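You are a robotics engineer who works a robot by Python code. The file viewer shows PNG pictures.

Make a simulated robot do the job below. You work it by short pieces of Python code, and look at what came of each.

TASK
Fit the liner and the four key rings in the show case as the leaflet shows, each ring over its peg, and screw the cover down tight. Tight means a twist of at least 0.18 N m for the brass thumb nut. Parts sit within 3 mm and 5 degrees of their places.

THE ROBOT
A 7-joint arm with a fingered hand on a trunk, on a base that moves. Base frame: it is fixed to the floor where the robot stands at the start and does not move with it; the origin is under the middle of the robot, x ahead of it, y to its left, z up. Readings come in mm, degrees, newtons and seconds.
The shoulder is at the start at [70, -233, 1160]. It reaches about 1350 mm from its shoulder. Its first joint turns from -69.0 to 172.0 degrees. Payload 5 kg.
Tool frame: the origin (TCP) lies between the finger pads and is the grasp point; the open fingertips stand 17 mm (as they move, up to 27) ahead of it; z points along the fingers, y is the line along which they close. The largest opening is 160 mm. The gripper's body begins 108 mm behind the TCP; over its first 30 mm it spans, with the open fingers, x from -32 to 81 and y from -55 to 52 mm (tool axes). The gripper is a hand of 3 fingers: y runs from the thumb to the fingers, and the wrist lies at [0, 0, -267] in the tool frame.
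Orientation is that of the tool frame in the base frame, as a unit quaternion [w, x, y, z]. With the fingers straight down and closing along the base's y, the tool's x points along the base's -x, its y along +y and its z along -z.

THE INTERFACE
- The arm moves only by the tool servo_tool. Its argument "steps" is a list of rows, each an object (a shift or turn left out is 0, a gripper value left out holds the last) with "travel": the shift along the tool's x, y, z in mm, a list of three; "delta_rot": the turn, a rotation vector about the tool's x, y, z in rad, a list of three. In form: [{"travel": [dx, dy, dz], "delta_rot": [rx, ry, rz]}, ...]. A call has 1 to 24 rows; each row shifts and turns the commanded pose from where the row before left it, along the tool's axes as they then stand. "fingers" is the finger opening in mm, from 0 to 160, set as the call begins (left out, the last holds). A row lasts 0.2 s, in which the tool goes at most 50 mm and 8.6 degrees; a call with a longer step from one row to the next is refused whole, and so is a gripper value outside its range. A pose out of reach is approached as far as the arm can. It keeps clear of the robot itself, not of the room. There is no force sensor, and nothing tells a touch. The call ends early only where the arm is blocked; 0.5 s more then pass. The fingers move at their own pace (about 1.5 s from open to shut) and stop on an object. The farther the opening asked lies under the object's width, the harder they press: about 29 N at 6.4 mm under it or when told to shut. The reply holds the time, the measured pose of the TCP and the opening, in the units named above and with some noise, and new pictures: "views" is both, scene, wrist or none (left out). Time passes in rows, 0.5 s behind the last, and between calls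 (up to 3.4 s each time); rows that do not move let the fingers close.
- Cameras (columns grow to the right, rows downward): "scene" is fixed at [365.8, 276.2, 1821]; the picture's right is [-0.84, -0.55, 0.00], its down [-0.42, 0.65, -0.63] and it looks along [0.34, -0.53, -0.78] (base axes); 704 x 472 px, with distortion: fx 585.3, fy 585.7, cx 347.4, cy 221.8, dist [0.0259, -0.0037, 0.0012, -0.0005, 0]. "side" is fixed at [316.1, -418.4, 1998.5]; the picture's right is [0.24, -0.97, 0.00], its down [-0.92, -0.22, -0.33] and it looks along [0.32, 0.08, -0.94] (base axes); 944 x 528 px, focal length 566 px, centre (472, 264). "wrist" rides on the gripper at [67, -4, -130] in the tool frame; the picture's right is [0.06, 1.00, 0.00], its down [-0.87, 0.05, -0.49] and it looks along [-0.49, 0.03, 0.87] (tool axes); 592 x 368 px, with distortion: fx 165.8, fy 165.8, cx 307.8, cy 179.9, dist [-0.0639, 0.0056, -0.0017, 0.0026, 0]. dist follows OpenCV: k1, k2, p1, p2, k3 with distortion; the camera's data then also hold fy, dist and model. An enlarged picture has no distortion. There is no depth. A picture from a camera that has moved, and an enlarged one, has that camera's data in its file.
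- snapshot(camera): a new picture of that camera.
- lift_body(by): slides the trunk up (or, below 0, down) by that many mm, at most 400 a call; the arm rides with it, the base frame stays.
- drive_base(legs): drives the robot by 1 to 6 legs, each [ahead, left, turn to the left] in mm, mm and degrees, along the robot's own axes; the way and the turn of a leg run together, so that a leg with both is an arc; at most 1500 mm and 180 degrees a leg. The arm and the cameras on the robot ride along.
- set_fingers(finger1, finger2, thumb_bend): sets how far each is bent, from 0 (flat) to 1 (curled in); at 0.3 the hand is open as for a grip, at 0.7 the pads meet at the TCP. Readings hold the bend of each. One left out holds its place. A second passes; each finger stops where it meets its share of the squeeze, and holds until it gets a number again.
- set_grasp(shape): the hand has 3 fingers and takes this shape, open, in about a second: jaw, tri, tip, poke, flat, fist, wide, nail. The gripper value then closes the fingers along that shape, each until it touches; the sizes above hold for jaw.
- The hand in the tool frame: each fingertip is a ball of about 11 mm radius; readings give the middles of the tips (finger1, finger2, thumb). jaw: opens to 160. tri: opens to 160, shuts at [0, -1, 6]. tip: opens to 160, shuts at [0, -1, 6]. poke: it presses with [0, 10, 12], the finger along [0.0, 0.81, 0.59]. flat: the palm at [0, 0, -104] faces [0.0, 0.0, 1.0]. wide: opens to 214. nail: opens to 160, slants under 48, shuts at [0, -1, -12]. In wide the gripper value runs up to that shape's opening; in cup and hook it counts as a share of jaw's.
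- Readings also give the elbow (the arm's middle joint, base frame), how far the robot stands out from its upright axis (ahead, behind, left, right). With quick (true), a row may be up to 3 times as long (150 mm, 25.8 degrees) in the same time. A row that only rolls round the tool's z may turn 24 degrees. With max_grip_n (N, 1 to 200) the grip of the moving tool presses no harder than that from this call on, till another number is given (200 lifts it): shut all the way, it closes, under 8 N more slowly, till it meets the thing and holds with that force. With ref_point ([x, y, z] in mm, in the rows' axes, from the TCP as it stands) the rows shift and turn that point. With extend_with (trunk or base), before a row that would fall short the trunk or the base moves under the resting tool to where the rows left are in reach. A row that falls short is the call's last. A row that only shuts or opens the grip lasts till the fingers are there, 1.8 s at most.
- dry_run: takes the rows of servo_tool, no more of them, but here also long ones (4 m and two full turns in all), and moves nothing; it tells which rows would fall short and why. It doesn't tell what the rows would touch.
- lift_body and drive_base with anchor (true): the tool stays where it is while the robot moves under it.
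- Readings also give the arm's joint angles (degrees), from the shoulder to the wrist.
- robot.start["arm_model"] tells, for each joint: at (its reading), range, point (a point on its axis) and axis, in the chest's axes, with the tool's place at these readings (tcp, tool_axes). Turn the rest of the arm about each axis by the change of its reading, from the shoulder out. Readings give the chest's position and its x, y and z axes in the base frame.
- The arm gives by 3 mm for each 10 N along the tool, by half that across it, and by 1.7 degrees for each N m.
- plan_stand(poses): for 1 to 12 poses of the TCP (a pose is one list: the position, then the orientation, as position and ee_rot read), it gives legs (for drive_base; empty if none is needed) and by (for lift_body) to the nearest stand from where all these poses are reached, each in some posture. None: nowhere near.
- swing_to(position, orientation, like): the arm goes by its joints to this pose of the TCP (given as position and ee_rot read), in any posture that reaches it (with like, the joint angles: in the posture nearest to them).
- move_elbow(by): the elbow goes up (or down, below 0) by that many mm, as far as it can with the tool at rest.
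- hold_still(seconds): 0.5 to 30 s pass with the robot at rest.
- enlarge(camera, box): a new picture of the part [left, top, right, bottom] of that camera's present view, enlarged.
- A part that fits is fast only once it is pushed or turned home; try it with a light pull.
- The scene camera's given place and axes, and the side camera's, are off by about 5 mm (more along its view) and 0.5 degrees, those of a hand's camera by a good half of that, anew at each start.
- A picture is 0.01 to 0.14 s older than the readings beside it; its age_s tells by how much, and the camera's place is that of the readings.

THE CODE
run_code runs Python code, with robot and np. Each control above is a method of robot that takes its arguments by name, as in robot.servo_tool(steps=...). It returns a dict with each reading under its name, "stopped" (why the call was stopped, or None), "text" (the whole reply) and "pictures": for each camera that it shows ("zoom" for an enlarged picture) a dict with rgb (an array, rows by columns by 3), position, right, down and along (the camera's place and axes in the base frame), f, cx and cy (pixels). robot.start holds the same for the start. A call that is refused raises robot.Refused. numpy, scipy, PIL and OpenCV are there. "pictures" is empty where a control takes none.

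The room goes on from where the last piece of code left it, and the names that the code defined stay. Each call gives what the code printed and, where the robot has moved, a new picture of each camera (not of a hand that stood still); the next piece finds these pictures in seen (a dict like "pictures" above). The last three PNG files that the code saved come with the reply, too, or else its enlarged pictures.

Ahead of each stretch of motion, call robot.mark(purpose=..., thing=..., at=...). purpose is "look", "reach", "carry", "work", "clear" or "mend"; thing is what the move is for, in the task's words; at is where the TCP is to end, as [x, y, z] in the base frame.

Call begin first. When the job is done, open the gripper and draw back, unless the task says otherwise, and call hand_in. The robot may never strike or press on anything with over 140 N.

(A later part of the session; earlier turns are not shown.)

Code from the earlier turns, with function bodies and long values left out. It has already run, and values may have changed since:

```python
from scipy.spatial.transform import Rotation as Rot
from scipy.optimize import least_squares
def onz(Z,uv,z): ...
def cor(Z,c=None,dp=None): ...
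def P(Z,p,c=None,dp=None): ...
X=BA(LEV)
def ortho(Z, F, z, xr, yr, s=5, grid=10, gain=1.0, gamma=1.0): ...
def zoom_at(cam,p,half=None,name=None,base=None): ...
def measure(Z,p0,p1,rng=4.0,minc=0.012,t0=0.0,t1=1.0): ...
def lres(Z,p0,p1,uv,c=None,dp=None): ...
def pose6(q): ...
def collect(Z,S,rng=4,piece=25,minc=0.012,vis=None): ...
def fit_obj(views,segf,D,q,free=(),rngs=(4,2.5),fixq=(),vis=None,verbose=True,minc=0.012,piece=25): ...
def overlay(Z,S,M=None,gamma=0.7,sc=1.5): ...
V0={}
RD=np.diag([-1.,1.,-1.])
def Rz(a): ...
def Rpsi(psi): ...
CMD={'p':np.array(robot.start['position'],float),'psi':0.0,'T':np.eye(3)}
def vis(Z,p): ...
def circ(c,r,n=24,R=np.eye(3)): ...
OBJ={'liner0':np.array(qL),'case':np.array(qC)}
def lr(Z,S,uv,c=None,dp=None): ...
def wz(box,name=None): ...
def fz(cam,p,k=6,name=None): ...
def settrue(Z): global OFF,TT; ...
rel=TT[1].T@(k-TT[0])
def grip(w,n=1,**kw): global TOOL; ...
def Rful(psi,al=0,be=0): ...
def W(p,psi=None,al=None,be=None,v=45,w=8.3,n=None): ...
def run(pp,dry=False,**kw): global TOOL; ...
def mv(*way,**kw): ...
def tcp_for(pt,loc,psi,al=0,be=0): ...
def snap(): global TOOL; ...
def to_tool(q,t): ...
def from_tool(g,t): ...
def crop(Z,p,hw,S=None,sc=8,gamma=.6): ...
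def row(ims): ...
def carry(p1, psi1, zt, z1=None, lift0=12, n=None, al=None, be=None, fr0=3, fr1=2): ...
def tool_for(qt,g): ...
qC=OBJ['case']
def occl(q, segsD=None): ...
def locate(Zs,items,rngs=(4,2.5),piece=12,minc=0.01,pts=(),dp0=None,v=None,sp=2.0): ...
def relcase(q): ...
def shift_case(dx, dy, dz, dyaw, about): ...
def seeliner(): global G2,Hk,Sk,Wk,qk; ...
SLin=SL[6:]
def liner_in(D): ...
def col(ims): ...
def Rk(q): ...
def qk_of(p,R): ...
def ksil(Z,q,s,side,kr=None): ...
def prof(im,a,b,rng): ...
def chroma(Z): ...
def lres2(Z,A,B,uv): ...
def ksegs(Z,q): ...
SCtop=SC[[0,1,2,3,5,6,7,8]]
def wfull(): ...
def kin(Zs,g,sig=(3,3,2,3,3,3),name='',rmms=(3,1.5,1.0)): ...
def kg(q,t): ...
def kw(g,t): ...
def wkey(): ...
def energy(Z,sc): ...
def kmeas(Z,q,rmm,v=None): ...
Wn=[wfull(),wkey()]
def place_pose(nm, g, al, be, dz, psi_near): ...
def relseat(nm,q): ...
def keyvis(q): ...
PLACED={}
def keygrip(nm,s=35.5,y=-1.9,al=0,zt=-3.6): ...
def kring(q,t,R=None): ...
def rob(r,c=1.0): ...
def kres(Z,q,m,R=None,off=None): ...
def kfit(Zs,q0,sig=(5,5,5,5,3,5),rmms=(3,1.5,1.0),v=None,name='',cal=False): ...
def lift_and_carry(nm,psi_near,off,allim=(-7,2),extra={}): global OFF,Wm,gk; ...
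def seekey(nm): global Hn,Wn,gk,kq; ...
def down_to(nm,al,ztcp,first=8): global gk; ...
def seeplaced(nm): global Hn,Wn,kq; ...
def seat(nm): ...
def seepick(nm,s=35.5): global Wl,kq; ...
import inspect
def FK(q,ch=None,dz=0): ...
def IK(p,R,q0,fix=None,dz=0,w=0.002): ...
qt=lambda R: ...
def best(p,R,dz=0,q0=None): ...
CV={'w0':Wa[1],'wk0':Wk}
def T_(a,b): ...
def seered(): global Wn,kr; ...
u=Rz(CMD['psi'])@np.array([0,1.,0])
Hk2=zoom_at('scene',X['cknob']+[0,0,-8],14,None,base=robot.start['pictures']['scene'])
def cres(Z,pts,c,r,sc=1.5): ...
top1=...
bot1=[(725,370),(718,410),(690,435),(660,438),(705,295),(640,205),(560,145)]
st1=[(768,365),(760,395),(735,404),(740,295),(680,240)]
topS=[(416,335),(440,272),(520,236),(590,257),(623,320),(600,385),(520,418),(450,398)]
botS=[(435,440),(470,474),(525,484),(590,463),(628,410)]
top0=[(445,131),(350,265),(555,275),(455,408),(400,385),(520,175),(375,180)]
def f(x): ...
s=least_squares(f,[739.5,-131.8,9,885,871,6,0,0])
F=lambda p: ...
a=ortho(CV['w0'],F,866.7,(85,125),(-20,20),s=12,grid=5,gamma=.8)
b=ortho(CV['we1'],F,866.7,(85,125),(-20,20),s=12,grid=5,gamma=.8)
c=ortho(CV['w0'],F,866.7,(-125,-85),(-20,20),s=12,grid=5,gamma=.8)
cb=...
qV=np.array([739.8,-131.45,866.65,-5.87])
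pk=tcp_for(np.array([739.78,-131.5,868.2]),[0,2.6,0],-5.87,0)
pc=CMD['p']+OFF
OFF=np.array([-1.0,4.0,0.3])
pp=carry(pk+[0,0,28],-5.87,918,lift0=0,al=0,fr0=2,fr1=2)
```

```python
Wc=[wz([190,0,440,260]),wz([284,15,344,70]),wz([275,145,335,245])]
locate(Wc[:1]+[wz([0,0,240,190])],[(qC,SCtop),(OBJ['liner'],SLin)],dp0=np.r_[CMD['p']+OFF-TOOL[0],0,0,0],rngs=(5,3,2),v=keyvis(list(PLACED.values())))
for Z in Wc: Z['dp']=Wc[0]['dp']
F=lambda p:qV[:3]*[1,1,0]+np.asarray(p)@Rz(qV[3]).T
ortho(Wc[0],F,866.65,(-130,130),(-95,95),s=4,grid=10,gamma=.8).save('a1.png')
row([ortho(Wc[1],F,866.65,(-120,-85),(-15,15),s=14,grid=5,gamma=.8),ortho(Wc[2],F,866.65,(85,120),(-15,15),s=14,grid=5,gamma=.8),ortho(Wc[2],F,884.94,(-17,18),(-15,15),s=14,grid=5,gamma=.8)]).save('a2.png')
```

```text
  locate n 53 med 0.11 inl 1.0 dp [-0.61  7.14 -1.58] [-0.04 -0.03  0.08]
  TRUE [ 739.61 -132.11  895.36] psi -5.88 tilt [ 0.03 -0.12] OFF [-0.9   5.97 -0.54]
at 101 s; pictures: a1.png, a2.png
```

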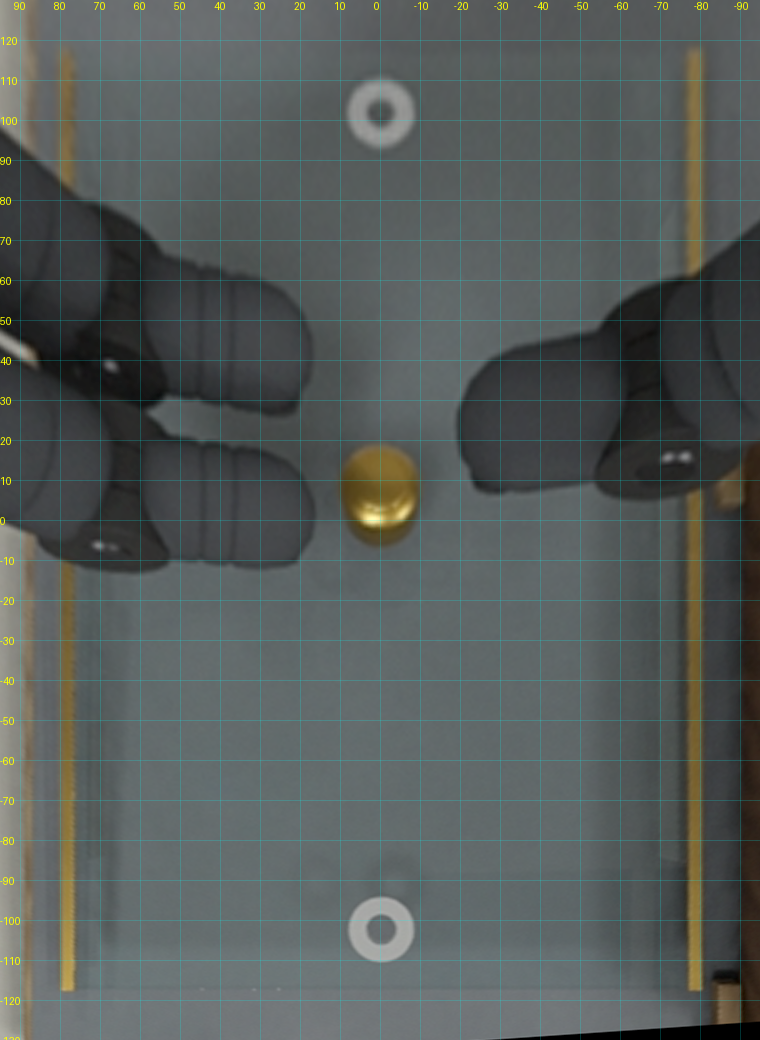

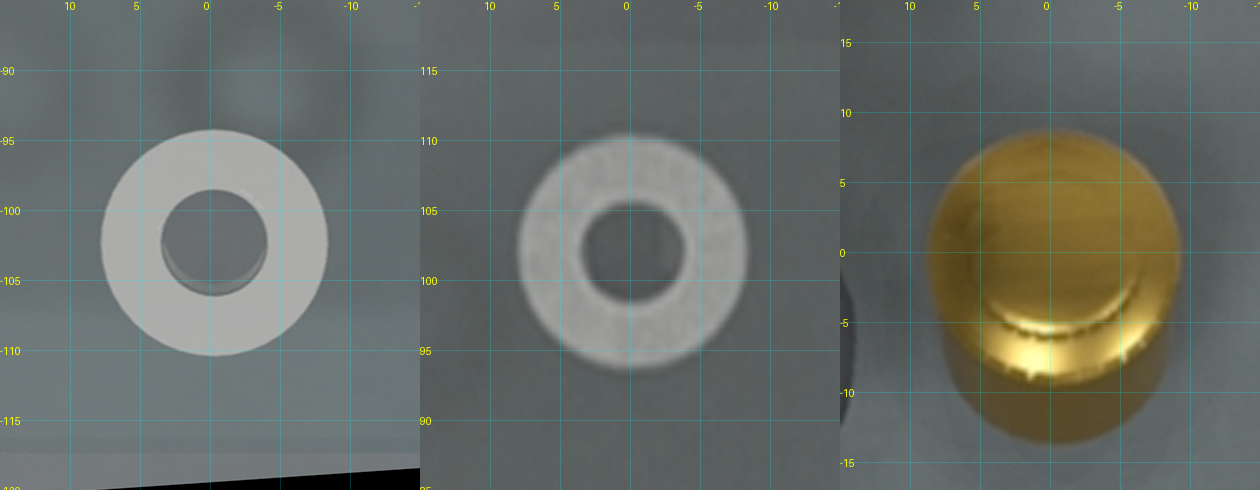

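```python
def cov_segs(yi=76.9,yo=80.0):
    S=[]
    for sx in(-1,1):
        for r in(8.1,3.8): S+=list(circ(np.array([sx*102.2,0,0.]),r*1.012,12))
    for y in(yi,yo,-yi,-yo):
        xs=np.linspace(-114,114,13); S+=[np.array([[a,y,0],[b,y,0]]) for a,b in zip(xs[:-1],xs[1:])]
    return np.array(S)
VS=cov_segs()
def ofit(Zs,S0,q0,sig,rmms=(2,1,0.7),v=None,minc=0.012,name=''):
    q0=np.array(q0,float); q=q0.copy(); sig=np.array(sig,float)
    for rmm in rmms:
        L=[]
        for Z in Zs:
            S=pose6(q)(S0); o=cor(Z)[0]; I=[];U=[];K=[]
            for i,(a,b) in enumerate(S):
                if not all((v or vis)(Z,x) for x in(a,b,(a+b)/2)): continue
                m=(a+b)/2; n=np.cross([0,0,1.],b-a); n/=np.linalg.norm(n)+1e-9
                k=abs(lres(Z,a,b,P(Z,m+n)))            # pixels per mm across the edge
                r=measure(Z,a,b,max(1.5,rmm*k),minc)
                if r is not None: I.append(i);U.append(r[0]);K.append(k)
            if I: L.append((Z,np.array(I),np.array(U),np.array(K)))
        f=lambda x:np.concatenate([lr(Z,pose6(x)(S0)[I],U)/(0.35+0.1*K) for Z,I,U,K in L]+[(x-q0)/sig])
        s=least_squares(f,q,loss='cauchy',f_scale=1.2); q=s.x
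    r=s.fun[:-len(q)]; print('  fit',name,q.round(2),'n',[len(l[1]) for l in L],'med',np.median(abs(r)).round(2),'inl',(abs(r)<2).mean().round(2)); return q
q=ofit(Wc,VS,np.r_[qV,0,0],(2,2,2,1,1,1),name='wrist')
Hv=[fz('scene',X['eyeA'],6),fz('scene',X['eyeB'],6),fz('side',X['eyeB'],6)]
for Z in Hv: Z['tool']=TT
q2=ofit(Wc+Hv,VS,np.r_[qV,0,0],(2,2,2,1,1,1),name='all')
qV=np.r_[q[:4],0,0]
pk=tcp_for(np.array([qV[0],qV[1],qV[2]+1.6]),[0,2.6,0],qV[3],0); print(pk)
mv(W(pk+[0,0,14],qV[3]),W(pk+[0,0,4],n=1),W(pk,n=1))
def wcov(): return [wz([170,0,450,280]),wz([280,0,350,60]),wz([270,150,335,270])]
Wc=wcov()
gv=to_tool(ofit(Wc,VS,from_tool(to_tool(qV,(pk,Rpsi(qV[3]))),TOOL),(2,2,2,.5,.3,.3)),TOOL); print('cover in tool',gv[0].round(2))
overlay(Wc[0],pose6(from_tool(gv,TOOL))(VS),sc=2,gamma=.7).save('a1.png')
```

```text
fit wrist [ 739.66 -131.68  866.69   -5.86   -0.04    0.01] n [38, 24, 16] med 0.42 inl 1.0
  fit all [ 739.66 -131.64  866.68   -5.86   -0.11   -0.04] n [38, 24, 16, 7, 36, 34] med 0.34 inl 1.0
[ 739.394 -134.27   868.287]
t 101.6 pos [736.4, -140.6, 869.3] cmd [ 740.3 -140.2  868.8] psi -5.73/-5.86 tilt [-0.23 -0.1 ] w 23.5 stop None
  tips [[14.8, 24.1, -10.2], [-14.8, 23.4, -11.1], [-0.4, -25.7, -12.4]] bend [0.69, 0.69, 0.54] q [-53.9, 146.7, 46.3, 112.8, -59.0, 18.9, 84.9]
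  cam-tool [ 739.6 -140.4  869.3] off [-0.7 -0.2  0.5]
  fit  [ 740.9  -138.79  867.2    -5.88    0.09    0.06] n [36, 24, 19] med 0.38 inl 1.0
cover in tool [-1.16  1.77  2.11]
at 102 s; pictures: scene, wrist, side, a1.png
```

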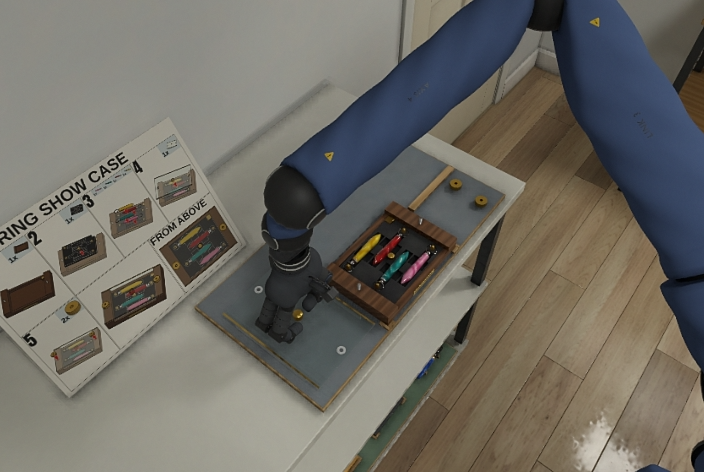

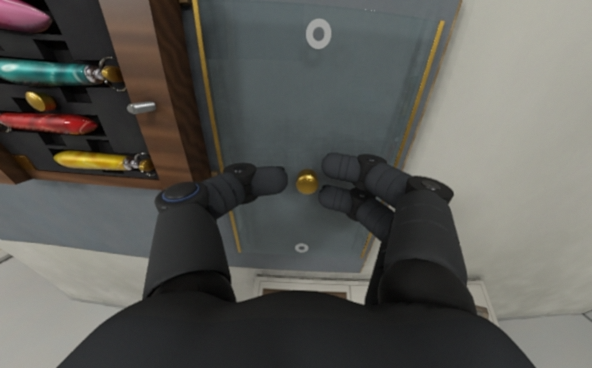

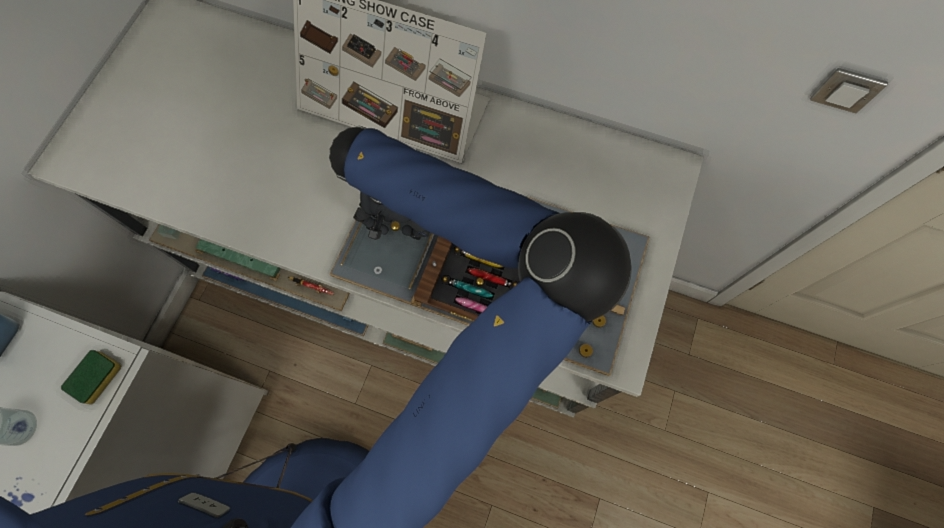

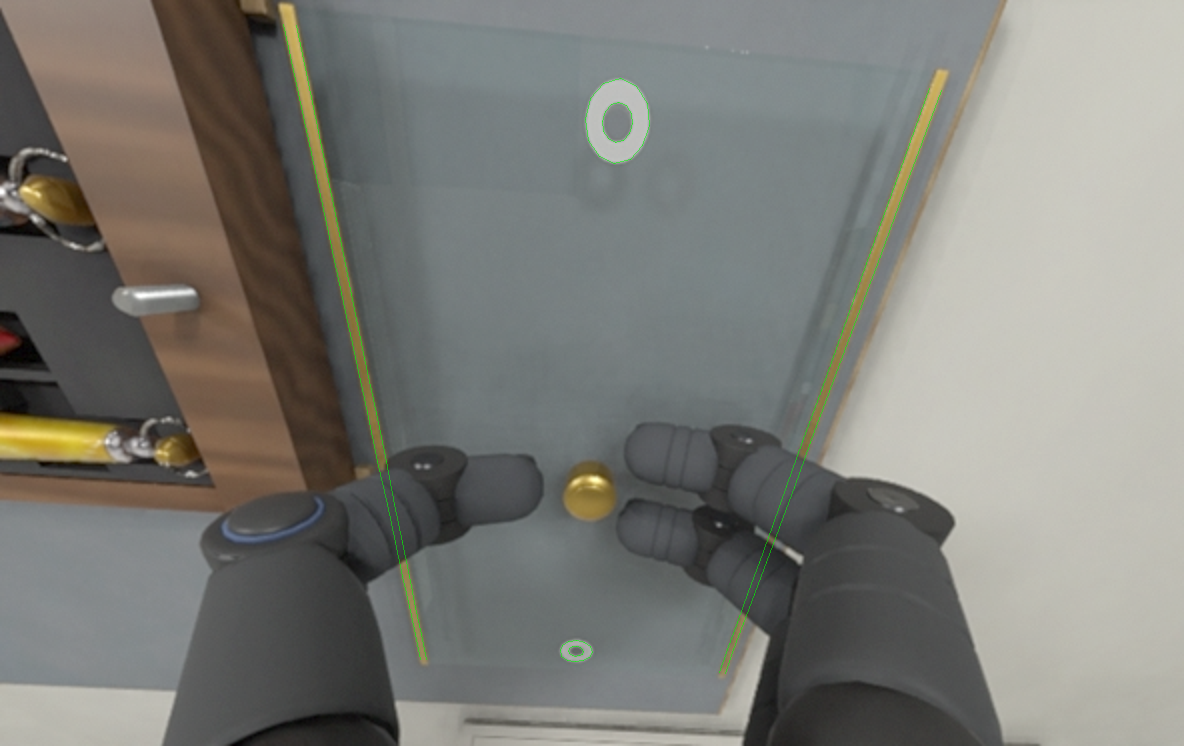

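```python
R=Rpsi(CMD['psi'])
mv(W(CMD['p']+OFF+R@np.array([-1.0,-0.6,0.9]),n=1))
grip(2,max_grip_n=12)
Wc=wcov()
gv=to_tool(ofit(Wc,VS,from_tool((np.array([0,2.4,1.2]),gv[1]),TOOL),(2,2,2,1,1,1),rmms=(3,1.5,0.8)),TOOL)
def pg(g): print('  in tool',g[0].round(2),Rot.from_matrix(RD@g[1]).as_euler('zxy',degrees=True).round(2))
pg(gv)
Wg=wz([255,140,365,225]); overlay(Wg,[],sc=2,gamma=.6).save('a1.png')
Hg=fz('scene',X['cknob'],6); overlay(Hg,[],sc=2,gamma=.6).save('a2.png')
```

```text
t 102.0 pos [738.0, -141.8, 868.0] cmd [ 741.2 -140.9  867.9] psi -5.73/-5.86 tilt [-0.11  0.01] w 23.5 stop None
  tips [[14.8, 24.1, -10.2], [-14.8, 23.4, -11.1], [-0.4, -25.7, -12.4]] bend [0.69, 0.69, 0.54] q [-54.0, 146.7, 46.2, 112.7, -58.9, 18.8, 84.7]
  cam-tool [ 741.  -140.6  867. ] off [-0.3  0.3 -0.9]
t 103.3 pos [738.0, -141.7, 867.7] cmd [ 741.2 -140.9  867.9] psi -5.73/-5.86 tilt [-0.11  0.01] w 6.3 stop None
  tips [[15.3, 13.4, -11.3], [-14.4, 12.7, -12.5], [-0.5, -15.7, -14.5]] bend [0.73, 0.73, 0.59] q [-54.0, 146.7, 46.2, 112.7, -58.9, 18.8, 84.8]
  fit  [ 741.12 -138.48  866.44   -5.85    0.21    0.12] n [35, 24, 13] med 0.41 inl 1.0
  in tool [0.07 1.97 0.27] [-0.16  0.19  0.15]
at 103 s; pictures: scene, wrist, side, a1.png, a2.png
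```

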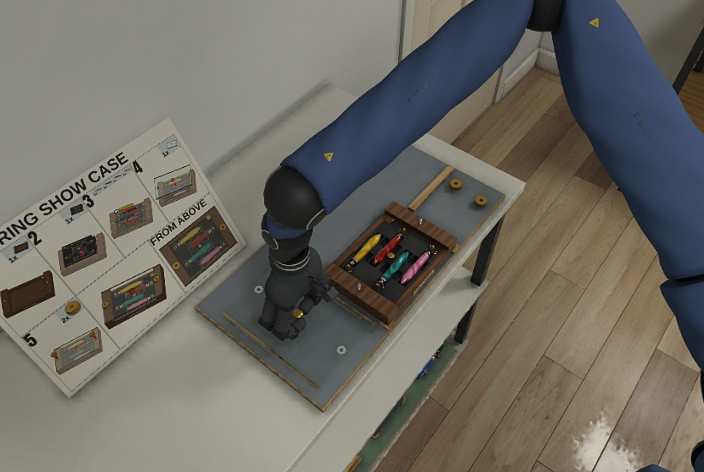

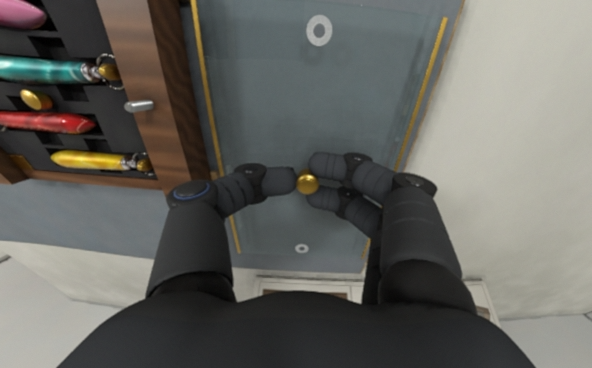

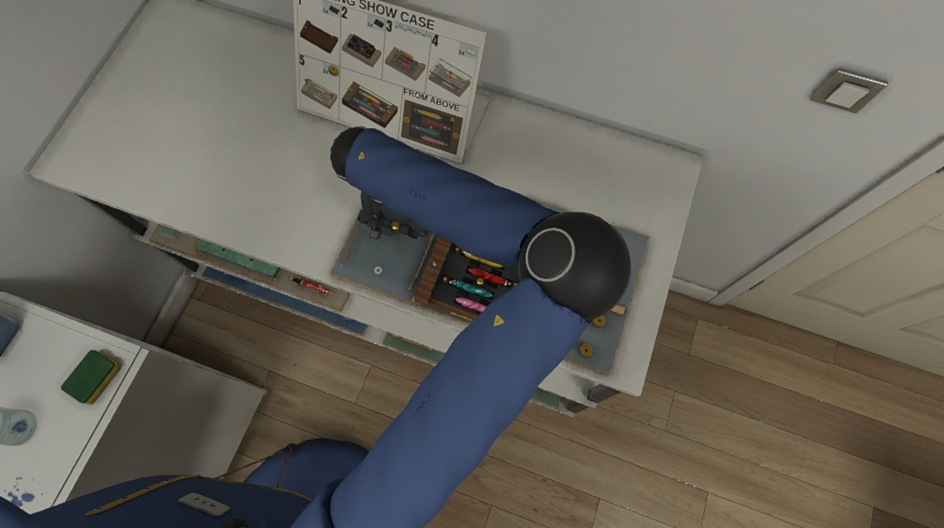

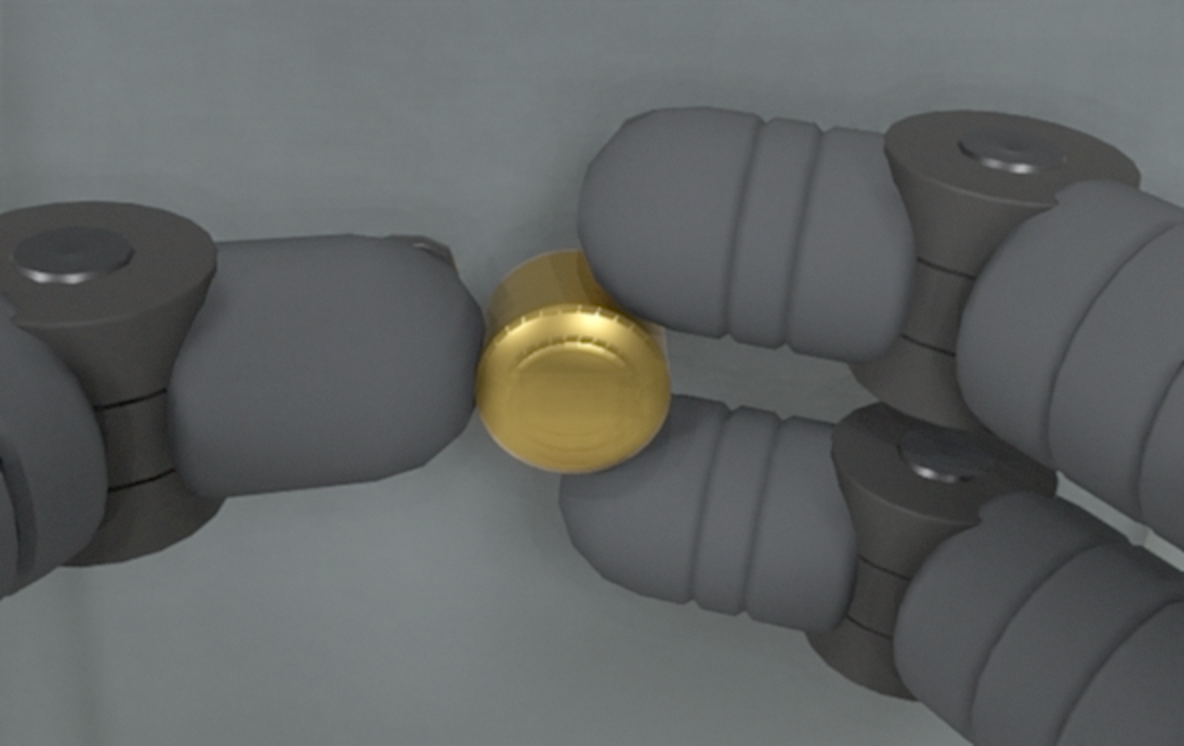

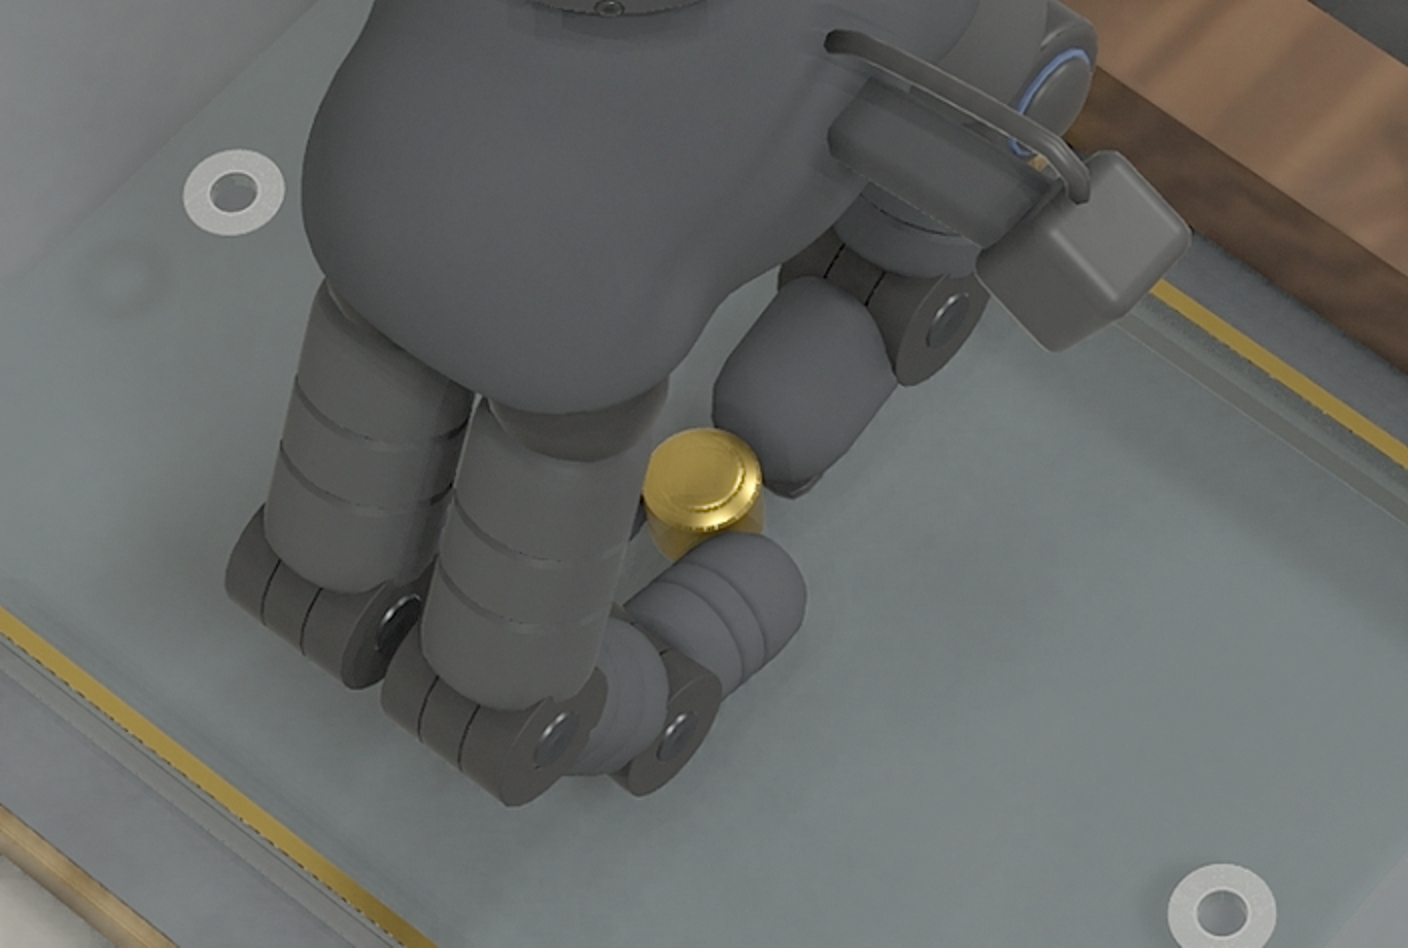

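```python
robot.mark(purpose='carry',thing='cover',at=[float(qC[0]),float(qC[1]),887.0])
pc=CMD['p']+OFF
mv(W(pc+[0,0,5],n=1),W(pc+[0,0,20],n=2))
def seecov_in(sig=(2,2,2,2,3,3),rmms=(5,3,1.5,0.8)):
    global Wc,gv
    Wc=wcov(); gv=to_tool(ofit(Wc,VS,from_tool(gv,TOOL),sig,rmms=rmms),TOOL); pg(gv)
    overlay(Wc[0],pose6(from_tool(gv,TOOL))(VS),sc=2,gamma=.7).save('a1.png')
seecov_in()
```

```text
t 104.5 pos [739.0, -140.9, 887.1] cmd [ 741.2 -140.9  887.9] psi -5.73/-5.86 tilt [-0.11  0.01] w 4.4 stop None
  tips [[15.0, 12.6, -11.7], [-15.7, 12.0, -11.0], [0.9, -15.4, -14.5]] bend [0.74, 0.74, 0.6] q [-52.3, 146.6, 46.5, 112.7, -59.6, 20.5, 84.6]
  cam-tool [ 740.3 -141.1  888.8] off [-1.  -0.1  0.9]
  fit  [ 740.17 -138.89  888.95   -6.19   -1.62    1.51] n [33, 24, 13] med 0.44 inl 1.0
  in tool [ 0.3   2.14 -0.1 ] [-0.49 -1.66  1.39]
at 104 s; pictures: scene, wrist, side, a1.png
```

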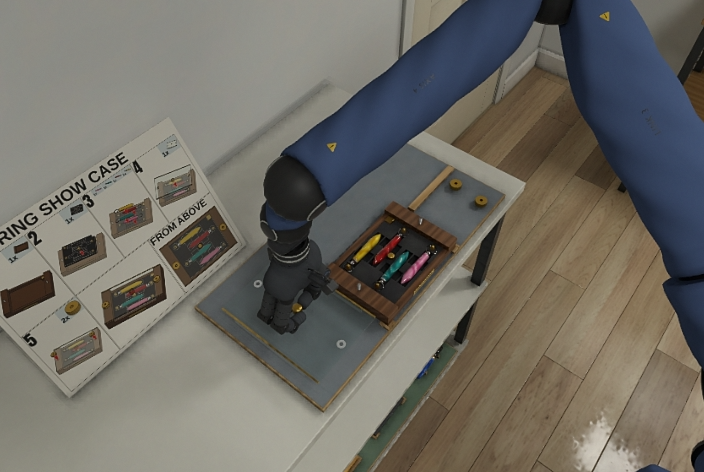

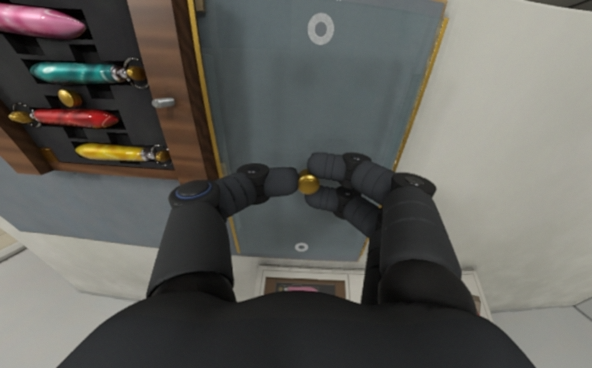

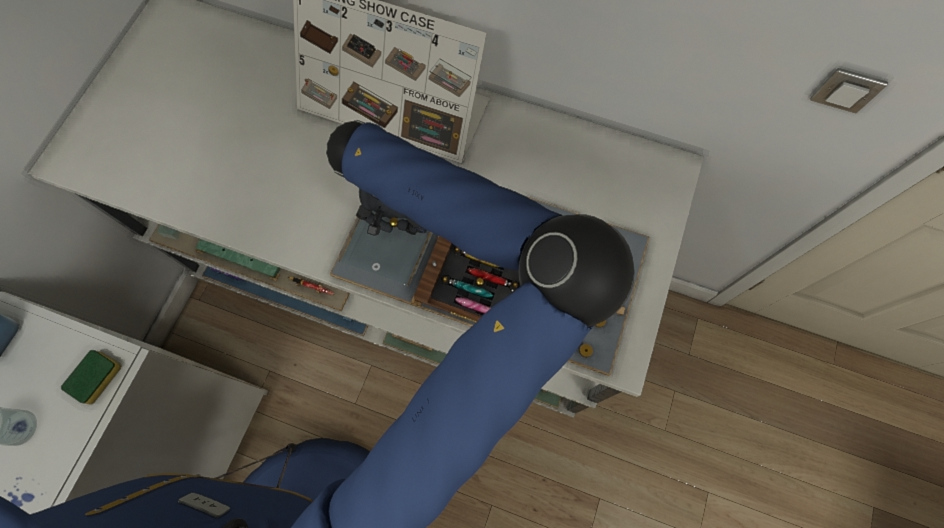

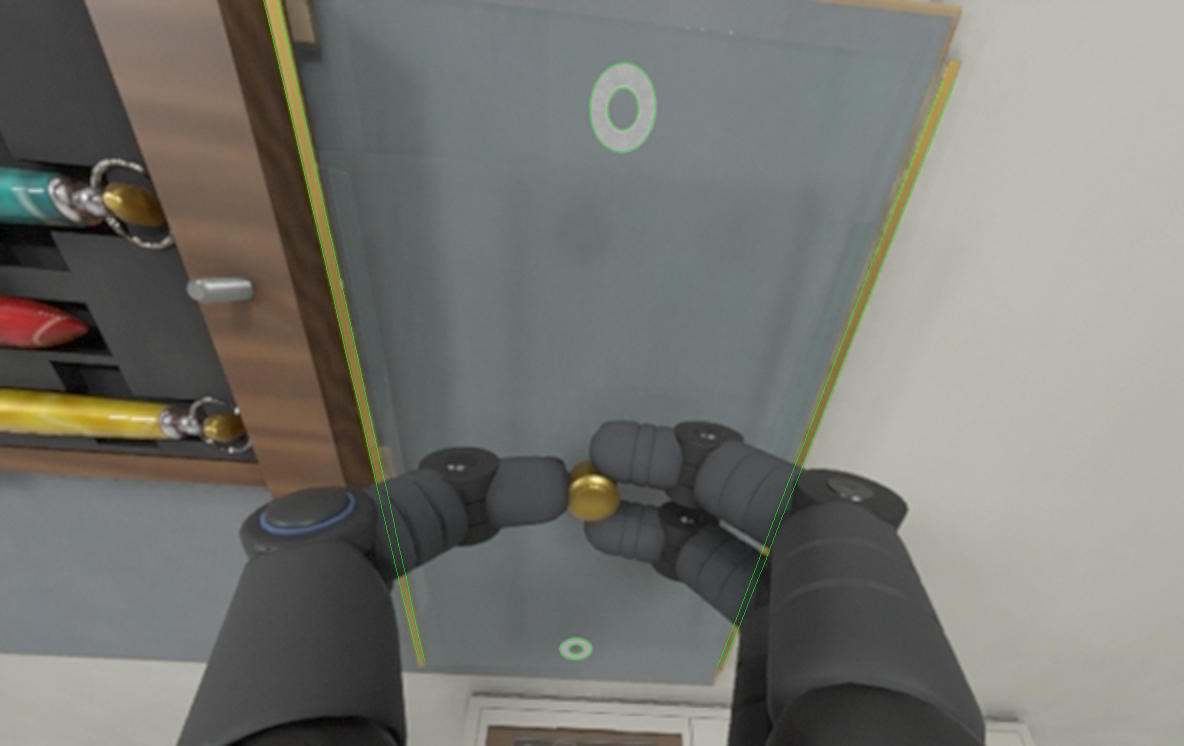

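```python
def angs(R,psi0):
    s=least_squares(lambda x:Rot.from_matrix(Rful(*x).T@R).as_rotvec(),[psi0,0,0]); return s.x
qT=np.array([qC[0],qC[1],qC[2]+3.3,qC[3]+90,0,0])
p,R=tool_for(qT+[0,0,23,0,0,0],gv); a=angs(R,84); print(p,a)
OFF=np.array([-2.5,3.3,0.0])
pp=carry(p,a[0],930,lift0=0,al=a[1],be=a[2],fr0=4,fr1=2,n=15)
print(np.round(pp,1))
def seecov(sc=True):
    global Wc,gv,qv,Hv
    Wc=wcov(); gv=to_tool(ofit(Wc,VS,from_tool(gv,TOOL),(2,2,2,2,3,3),rmms=(3,1.5,0.8)),TOOL); pg(gv)
    locate(Wc[:1],[(qC,SCtop),(OBJ['liner'],SLin)],dp0=np.r_[CMD['p']+OFF-TOOL[0],0,0,0],rngs=(5,3,2),v=keyvis(list(PLACED.values())))
    for Z in Wc: Z['dp']=Wc[0]['dp']
    qv=from_tool(gv,TT); rel(qv)
def rel(q):
    e=pose6(q)(np.array([[102.2,0,0],[-102.2,0,0]]))
    print('  eyelet-stud L',(Rz(-qC[3])@(e[0]-X['studL'])).round(2),'R',(Rz(-qC[3])@(e[1]-X['studR'])).round(2),'tilt',q[4:].round(2))
if 'every row' in run(pp,dry=True)['text']:
    run(pp); seecov()
    SS=np.concatenate([circ(X[k],2,12) for k in('studL','studR')])
    overlay(Wc[0],np.r_[pose6(qv)(VS),SS],sc=2,gamma=.7).save('a1.png')
```

```text
[ 665.041 -339.013  909.322] [84.342 -1.657 -1.386]
[[ 741.2 -140.9  898.4    0.2   -0.1   -0.1]
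 [ 741.2 -140.9  909.     6.2   -0.2   -0.2]
 [ 741.2 -140.9  919.5   12.2   -0.3   -0.3]
 [ 739.5 -145.6  930.    18.2   -0.4   -0.4]
 [ 734.8 -158.5  930.    24.2   -0.6   -0.5]
 [ 727.8 -177.7  930.    30.2   -0.7   -0.6]
 [ 719.1 -201.5  930.    36.2   -0.8   -0.6]
 [ 709.4 -227.9  930.    42.2   -0.9   -0.7]
 [ 699.4 -255.3  930.    48.3   -1.    -0.8]
 [ 689.7 -281.8  930.    54.3   -1.1   -0.9]
 [ 681.  -305.5  930.    60.3   -1.2   -1. ]
 [ 674.  -324.8  930.    66.3   -1.3   -1.1]
 [ 669.3 -337.6  930.    72.3   -1.4   -1.2]
 [ 667.5 -342.3  919.7   78.3   -1.5   -1.3]
 [ 667.5 -342.3  909.3   84.3   -1.7   -1.4]]
every row is in reach
fingertips at the last pose, as now bent (base frame): [[650.0, -356.0, 922.0], [653.0, -326.0, 921.0], [679.0, -344.0, 923.0]]
t 107.9 pos [663.1, -342.6, 908.5] cmd [ 667.5 -342.3  909.3] psi 84.14/84.34 tilt [-1.63  1.46] w 4.4 stop None
  tips [[15.0, 12.6, -11.7], [-15.4, 10.6, -12.1], [0.9, -15.4, -14.5]] bend [0.74, 0.74, 0.6] q [-36.3, 128.4, 30.7, 120.9, -63.3, 21.3, -20.8]
  cam-tool [ 665.5 -340.9  911.3] off [-2.1  1.4  2. ]
  fit  [ 663.35 -340.78  911.59   83.36    1.11    0.54] n [33, 24, 13] med 0.43 inl 1.0
  in tool [ 0.1   2.12 -0.25] [-0.82 -1.18  0.44]
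  locate n 60 med 0.09 inl 0.97 dp [-1.7   2.17 -2.21] [-0.04 -0.07 -0.19]
  TRUE [ 664.15 -338.79  909.02] psi 83.97 tilt [-1.59  1.64] OFF [-3.39  3.52 -0.3 ]
  eyelet-stud L [ 0.34  0.32 12.06] R [-2.11  0.36  8.45] tilt [1.07 0.47]
at 108 s; pictures: scene, wrist, side, a1.png
```

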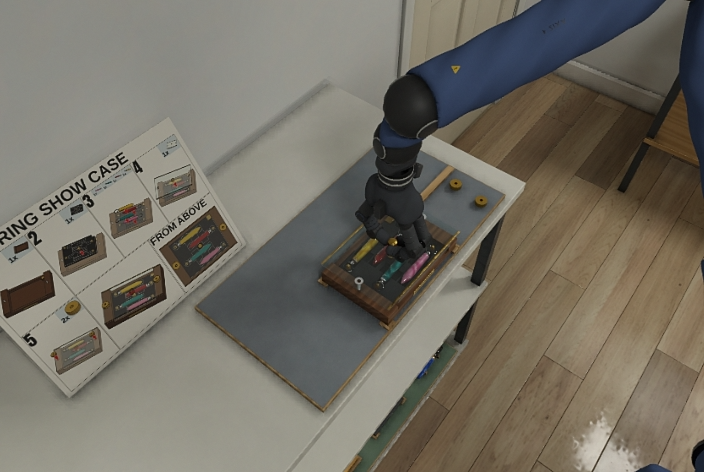

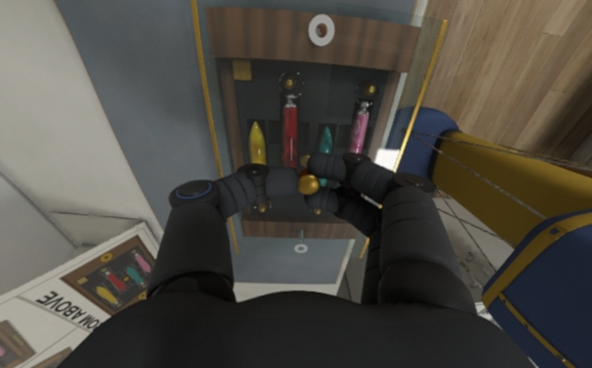

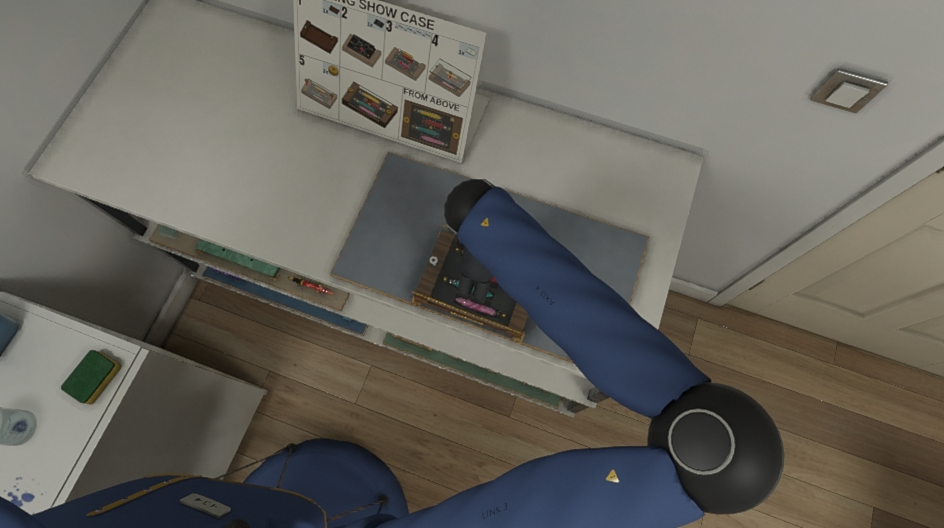

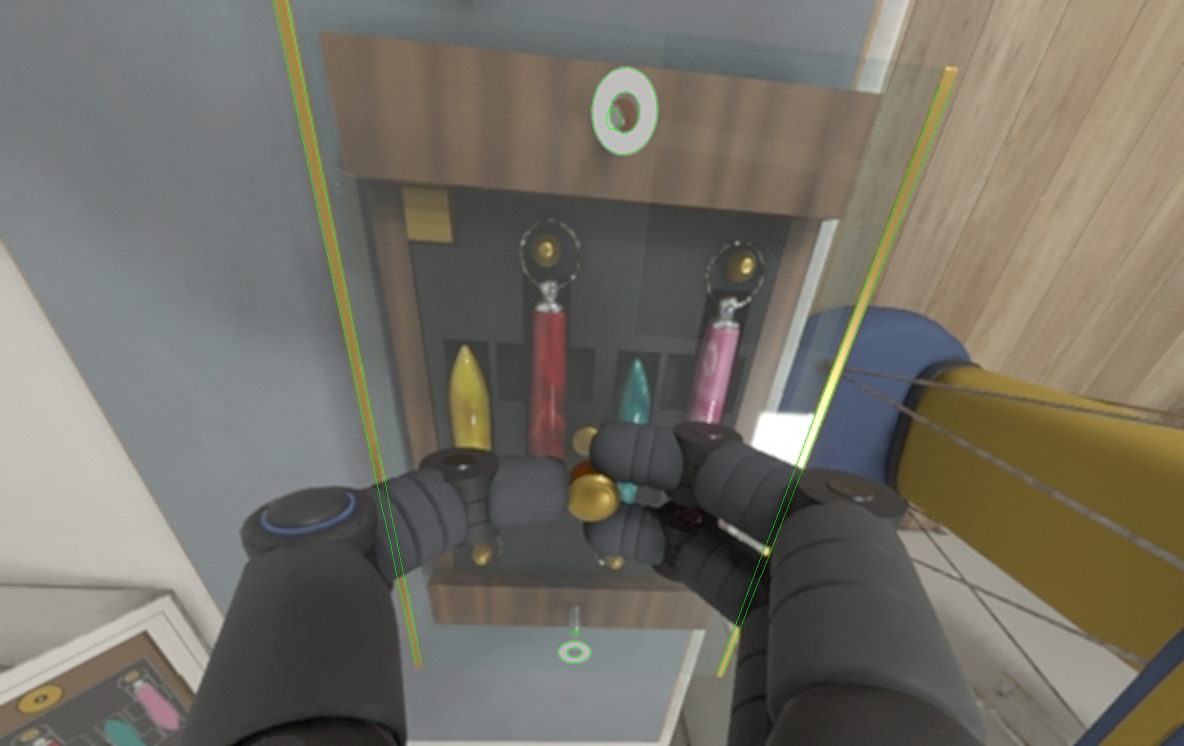

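```python
def seecov2():
    global Hv,qv2
    Hv=[fz('scene',X['studL']+[0,-20,0],6),fz('side',X['studL']+[0,-20,0],6)]
    for Z in Hv: Z['tool']=TT
    qv2=ofit(Wc+Hv,VS,qv,(2,2,2,1,1,1),name='all',rmms=(1.5,0.8)); rel(qv2)
    SS=np.concatenate([circ(X[k],2,12) for k in('studL','studR')]); S=np.r_[pose6(qv2)(VS),SS]
    row([crop(Hv[0],X['studL'],50,S,sc=5),crop(Hv[1],X['studL'],50,S,sc=5),crop(Wc[1],X['studR'],125,S,sc=2)]).save('a2.png')
seecov2()
gv=to_tool(qv2,TT)
# remove the standing error between the commanded and the seen orientation
dR=TT[1]@Rful(CMD['psi'],CMD['al'],CMD['be']).T; print(np.degrees(Rot.from_matrix(dR).as_rotvec()).round(2))
qg=np.array([qC[0],qC[1],X['studL'][2]+5.0,qC[3]+90,0,0])
p,R=tool_for(qg,gv); a=angs(dR.T@R,84); print(p,a)
mv(W(p+[0,0,2],*a,n=1),W(p,n=1))
seecov(); seecov2()
```

```text
fit all [ 661.98 -338.71  909.36   83.19    1.09    0.26] n [33, 24, 13, 36, 22] med 0.57 inl 1.0
  eyelet-stud L [ 0.25  0.28 12.15] R [-2.13  0.32  8.4 ] tilt [1.09 0.26]
[ 0.08  0.09 -0.33]
[ 665.054 -339.169  903.753] [84.976 -1.283 -0.328]
t 108.5 pos [665.5, -342.5, 905.8] cmd [ 668.4 -342.7  904.1] psi 84.73/84.98 tilt [-1.11  0.54] w 4.4 stop None
  tips [[15.0, 12.6, -11.7], [-15.4, 10.6, -12.1], [0.9, -15.4, -14.5]] bend [0.74, 0.74, 0.6] q [-36.7, 128.9, 30.5, 121.2, -63.1, 20.1, -20.9]
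  cam-tool [ 666.5 -342.   904.5] off [-2.   0.7  0.5]
  fit  [ 664.37 -341.85  904.83   84.03    0.14   -0.17] n [33, 24, 13] med 0.44 inl 1.0
  in tool [ 0.08  2.11 -0.25] [-0.72 -1.25  0.3 ]
  locate n 58 med 0.06 inl 0.97 dp [-1.84  2.47  0.22] [ 0.1  -0.01 -0.03]
  TRUE [ 664.68 -339.26  904.88] psi 84.72 tilt [-1.04  0.65] OFF [-3.76  3.43  0.82]
  eyelet-stud L [-0.58 -0.08  6.54] R [-0.02 -0.08  5.63] tilt [ 0.24 -0.18]
  fit all [ 662.55 -339.26  905.16   84.      0.34   -0.3 ] n [33, 24, 13, 36, 22] med 0.61 inl 0.98
  eyelet-stud L [-0.59 -0.19  6.75] R [-0.05 -0.18  5.42] tilt [ 0.34 -0.3 ]
at 109 s; pictures: scene, wrist, side, a2.png
```

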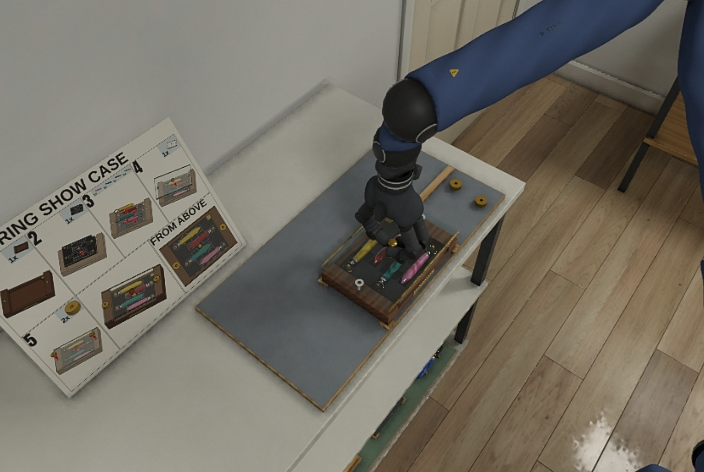

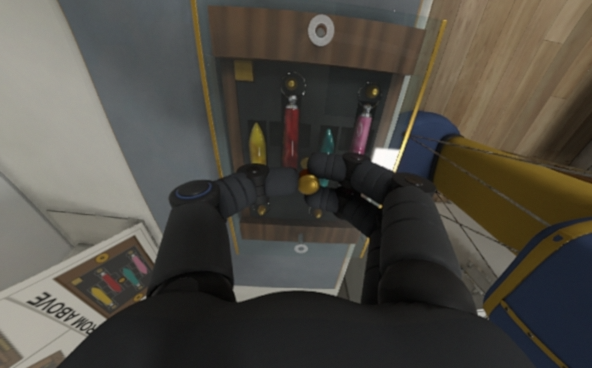

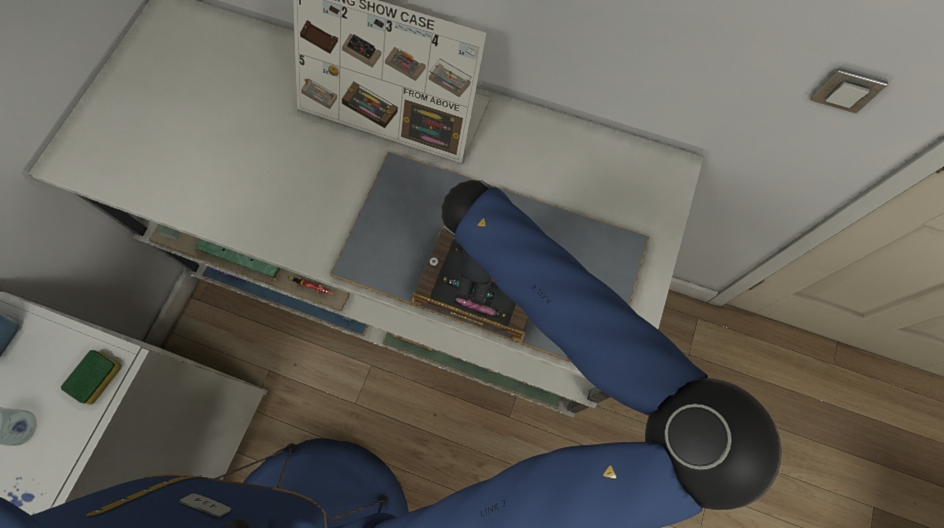

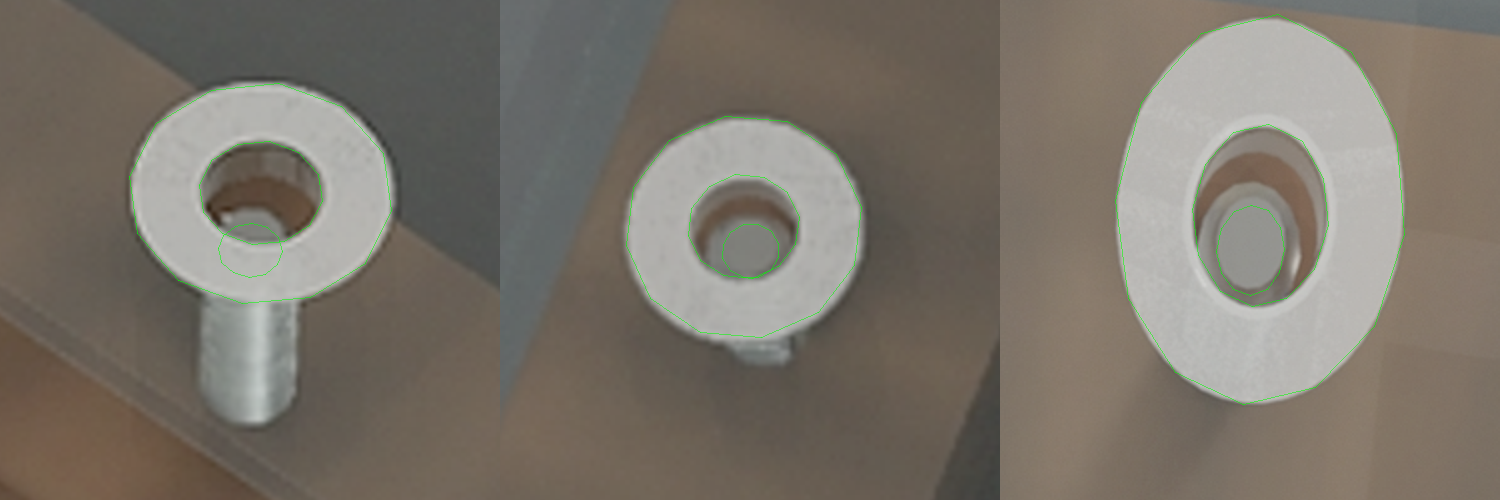

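```python
pc=CMD['p']+OFF; dz=qv2[2]-(qC[2]+3.3+0.2)
mv(W(pc+[0.3,0.1,-4],CMD['psi']-0.1,n=1),W(pc+[0.3,0.1,-dz+2],n=3),W(pc+[0.3,0.1,-dz],n=1))
seecov(); seecov2()
Hs=fz('scene',qC[:3],3); overlay(Hs,[],sc=2,gamma=.7).save('a1.png')
```

```text
t 109.6 pos [664.7, -343.0, 887.0] cmd [ 668.7 -342.6  885.6] psi 84.73/84.88 tilt [-1.11  0.54] w 4.7 stop None
  tips [[15.0, 12.6, -11.7], [-15.4, 10.6, -12.1], [0.9, -15.4, -14.5]] bend [0.74, 0.74, 0.6] q [-38.2, 129.0, 30.2, 121.2, -61.9, 18.7, -20.6]
  cam-tool [ 666.3 -340.4  887.8] off [-2.4  2.2  2.2]
  fit  [ 664.13 -340.3   888.03   83.91   -0.05    0.07] n [33, 22, 13] med 0.49 inl 0.99
  in tool [ 0.14  2.17 -0.2 ] [-0.84 -1.07  0.55]
  locate n 54 med 0.05 inl 0.94 dp [-1.19  1.7   0.15] [ 0.   -0.03 -0.02]
  TRUE [ 665.21 -338.65  887.94] psi 84.72 tilt [-1.05  0.6 ] OFF [-3.54  3.94  2.37]
  eyelet-stud L [  0.02   0.53 -10.98] R [  0.17   0.53 -10.81] tilt [-0.04  0.04]
  fit all [ 663.02 -338.61  888.22   83.9    -0.04   -0.08] n [33, 22, 13, 34, 21] med 0.57 inl 0.97
  eyelet-stud L [  0.     0.5  -10.92] R [  0.16   0.5  -10.8 ] tilt [-0.04 -0.08]
at 110 s; pictures: scene, wrist, side, a2.png, a1.png
```

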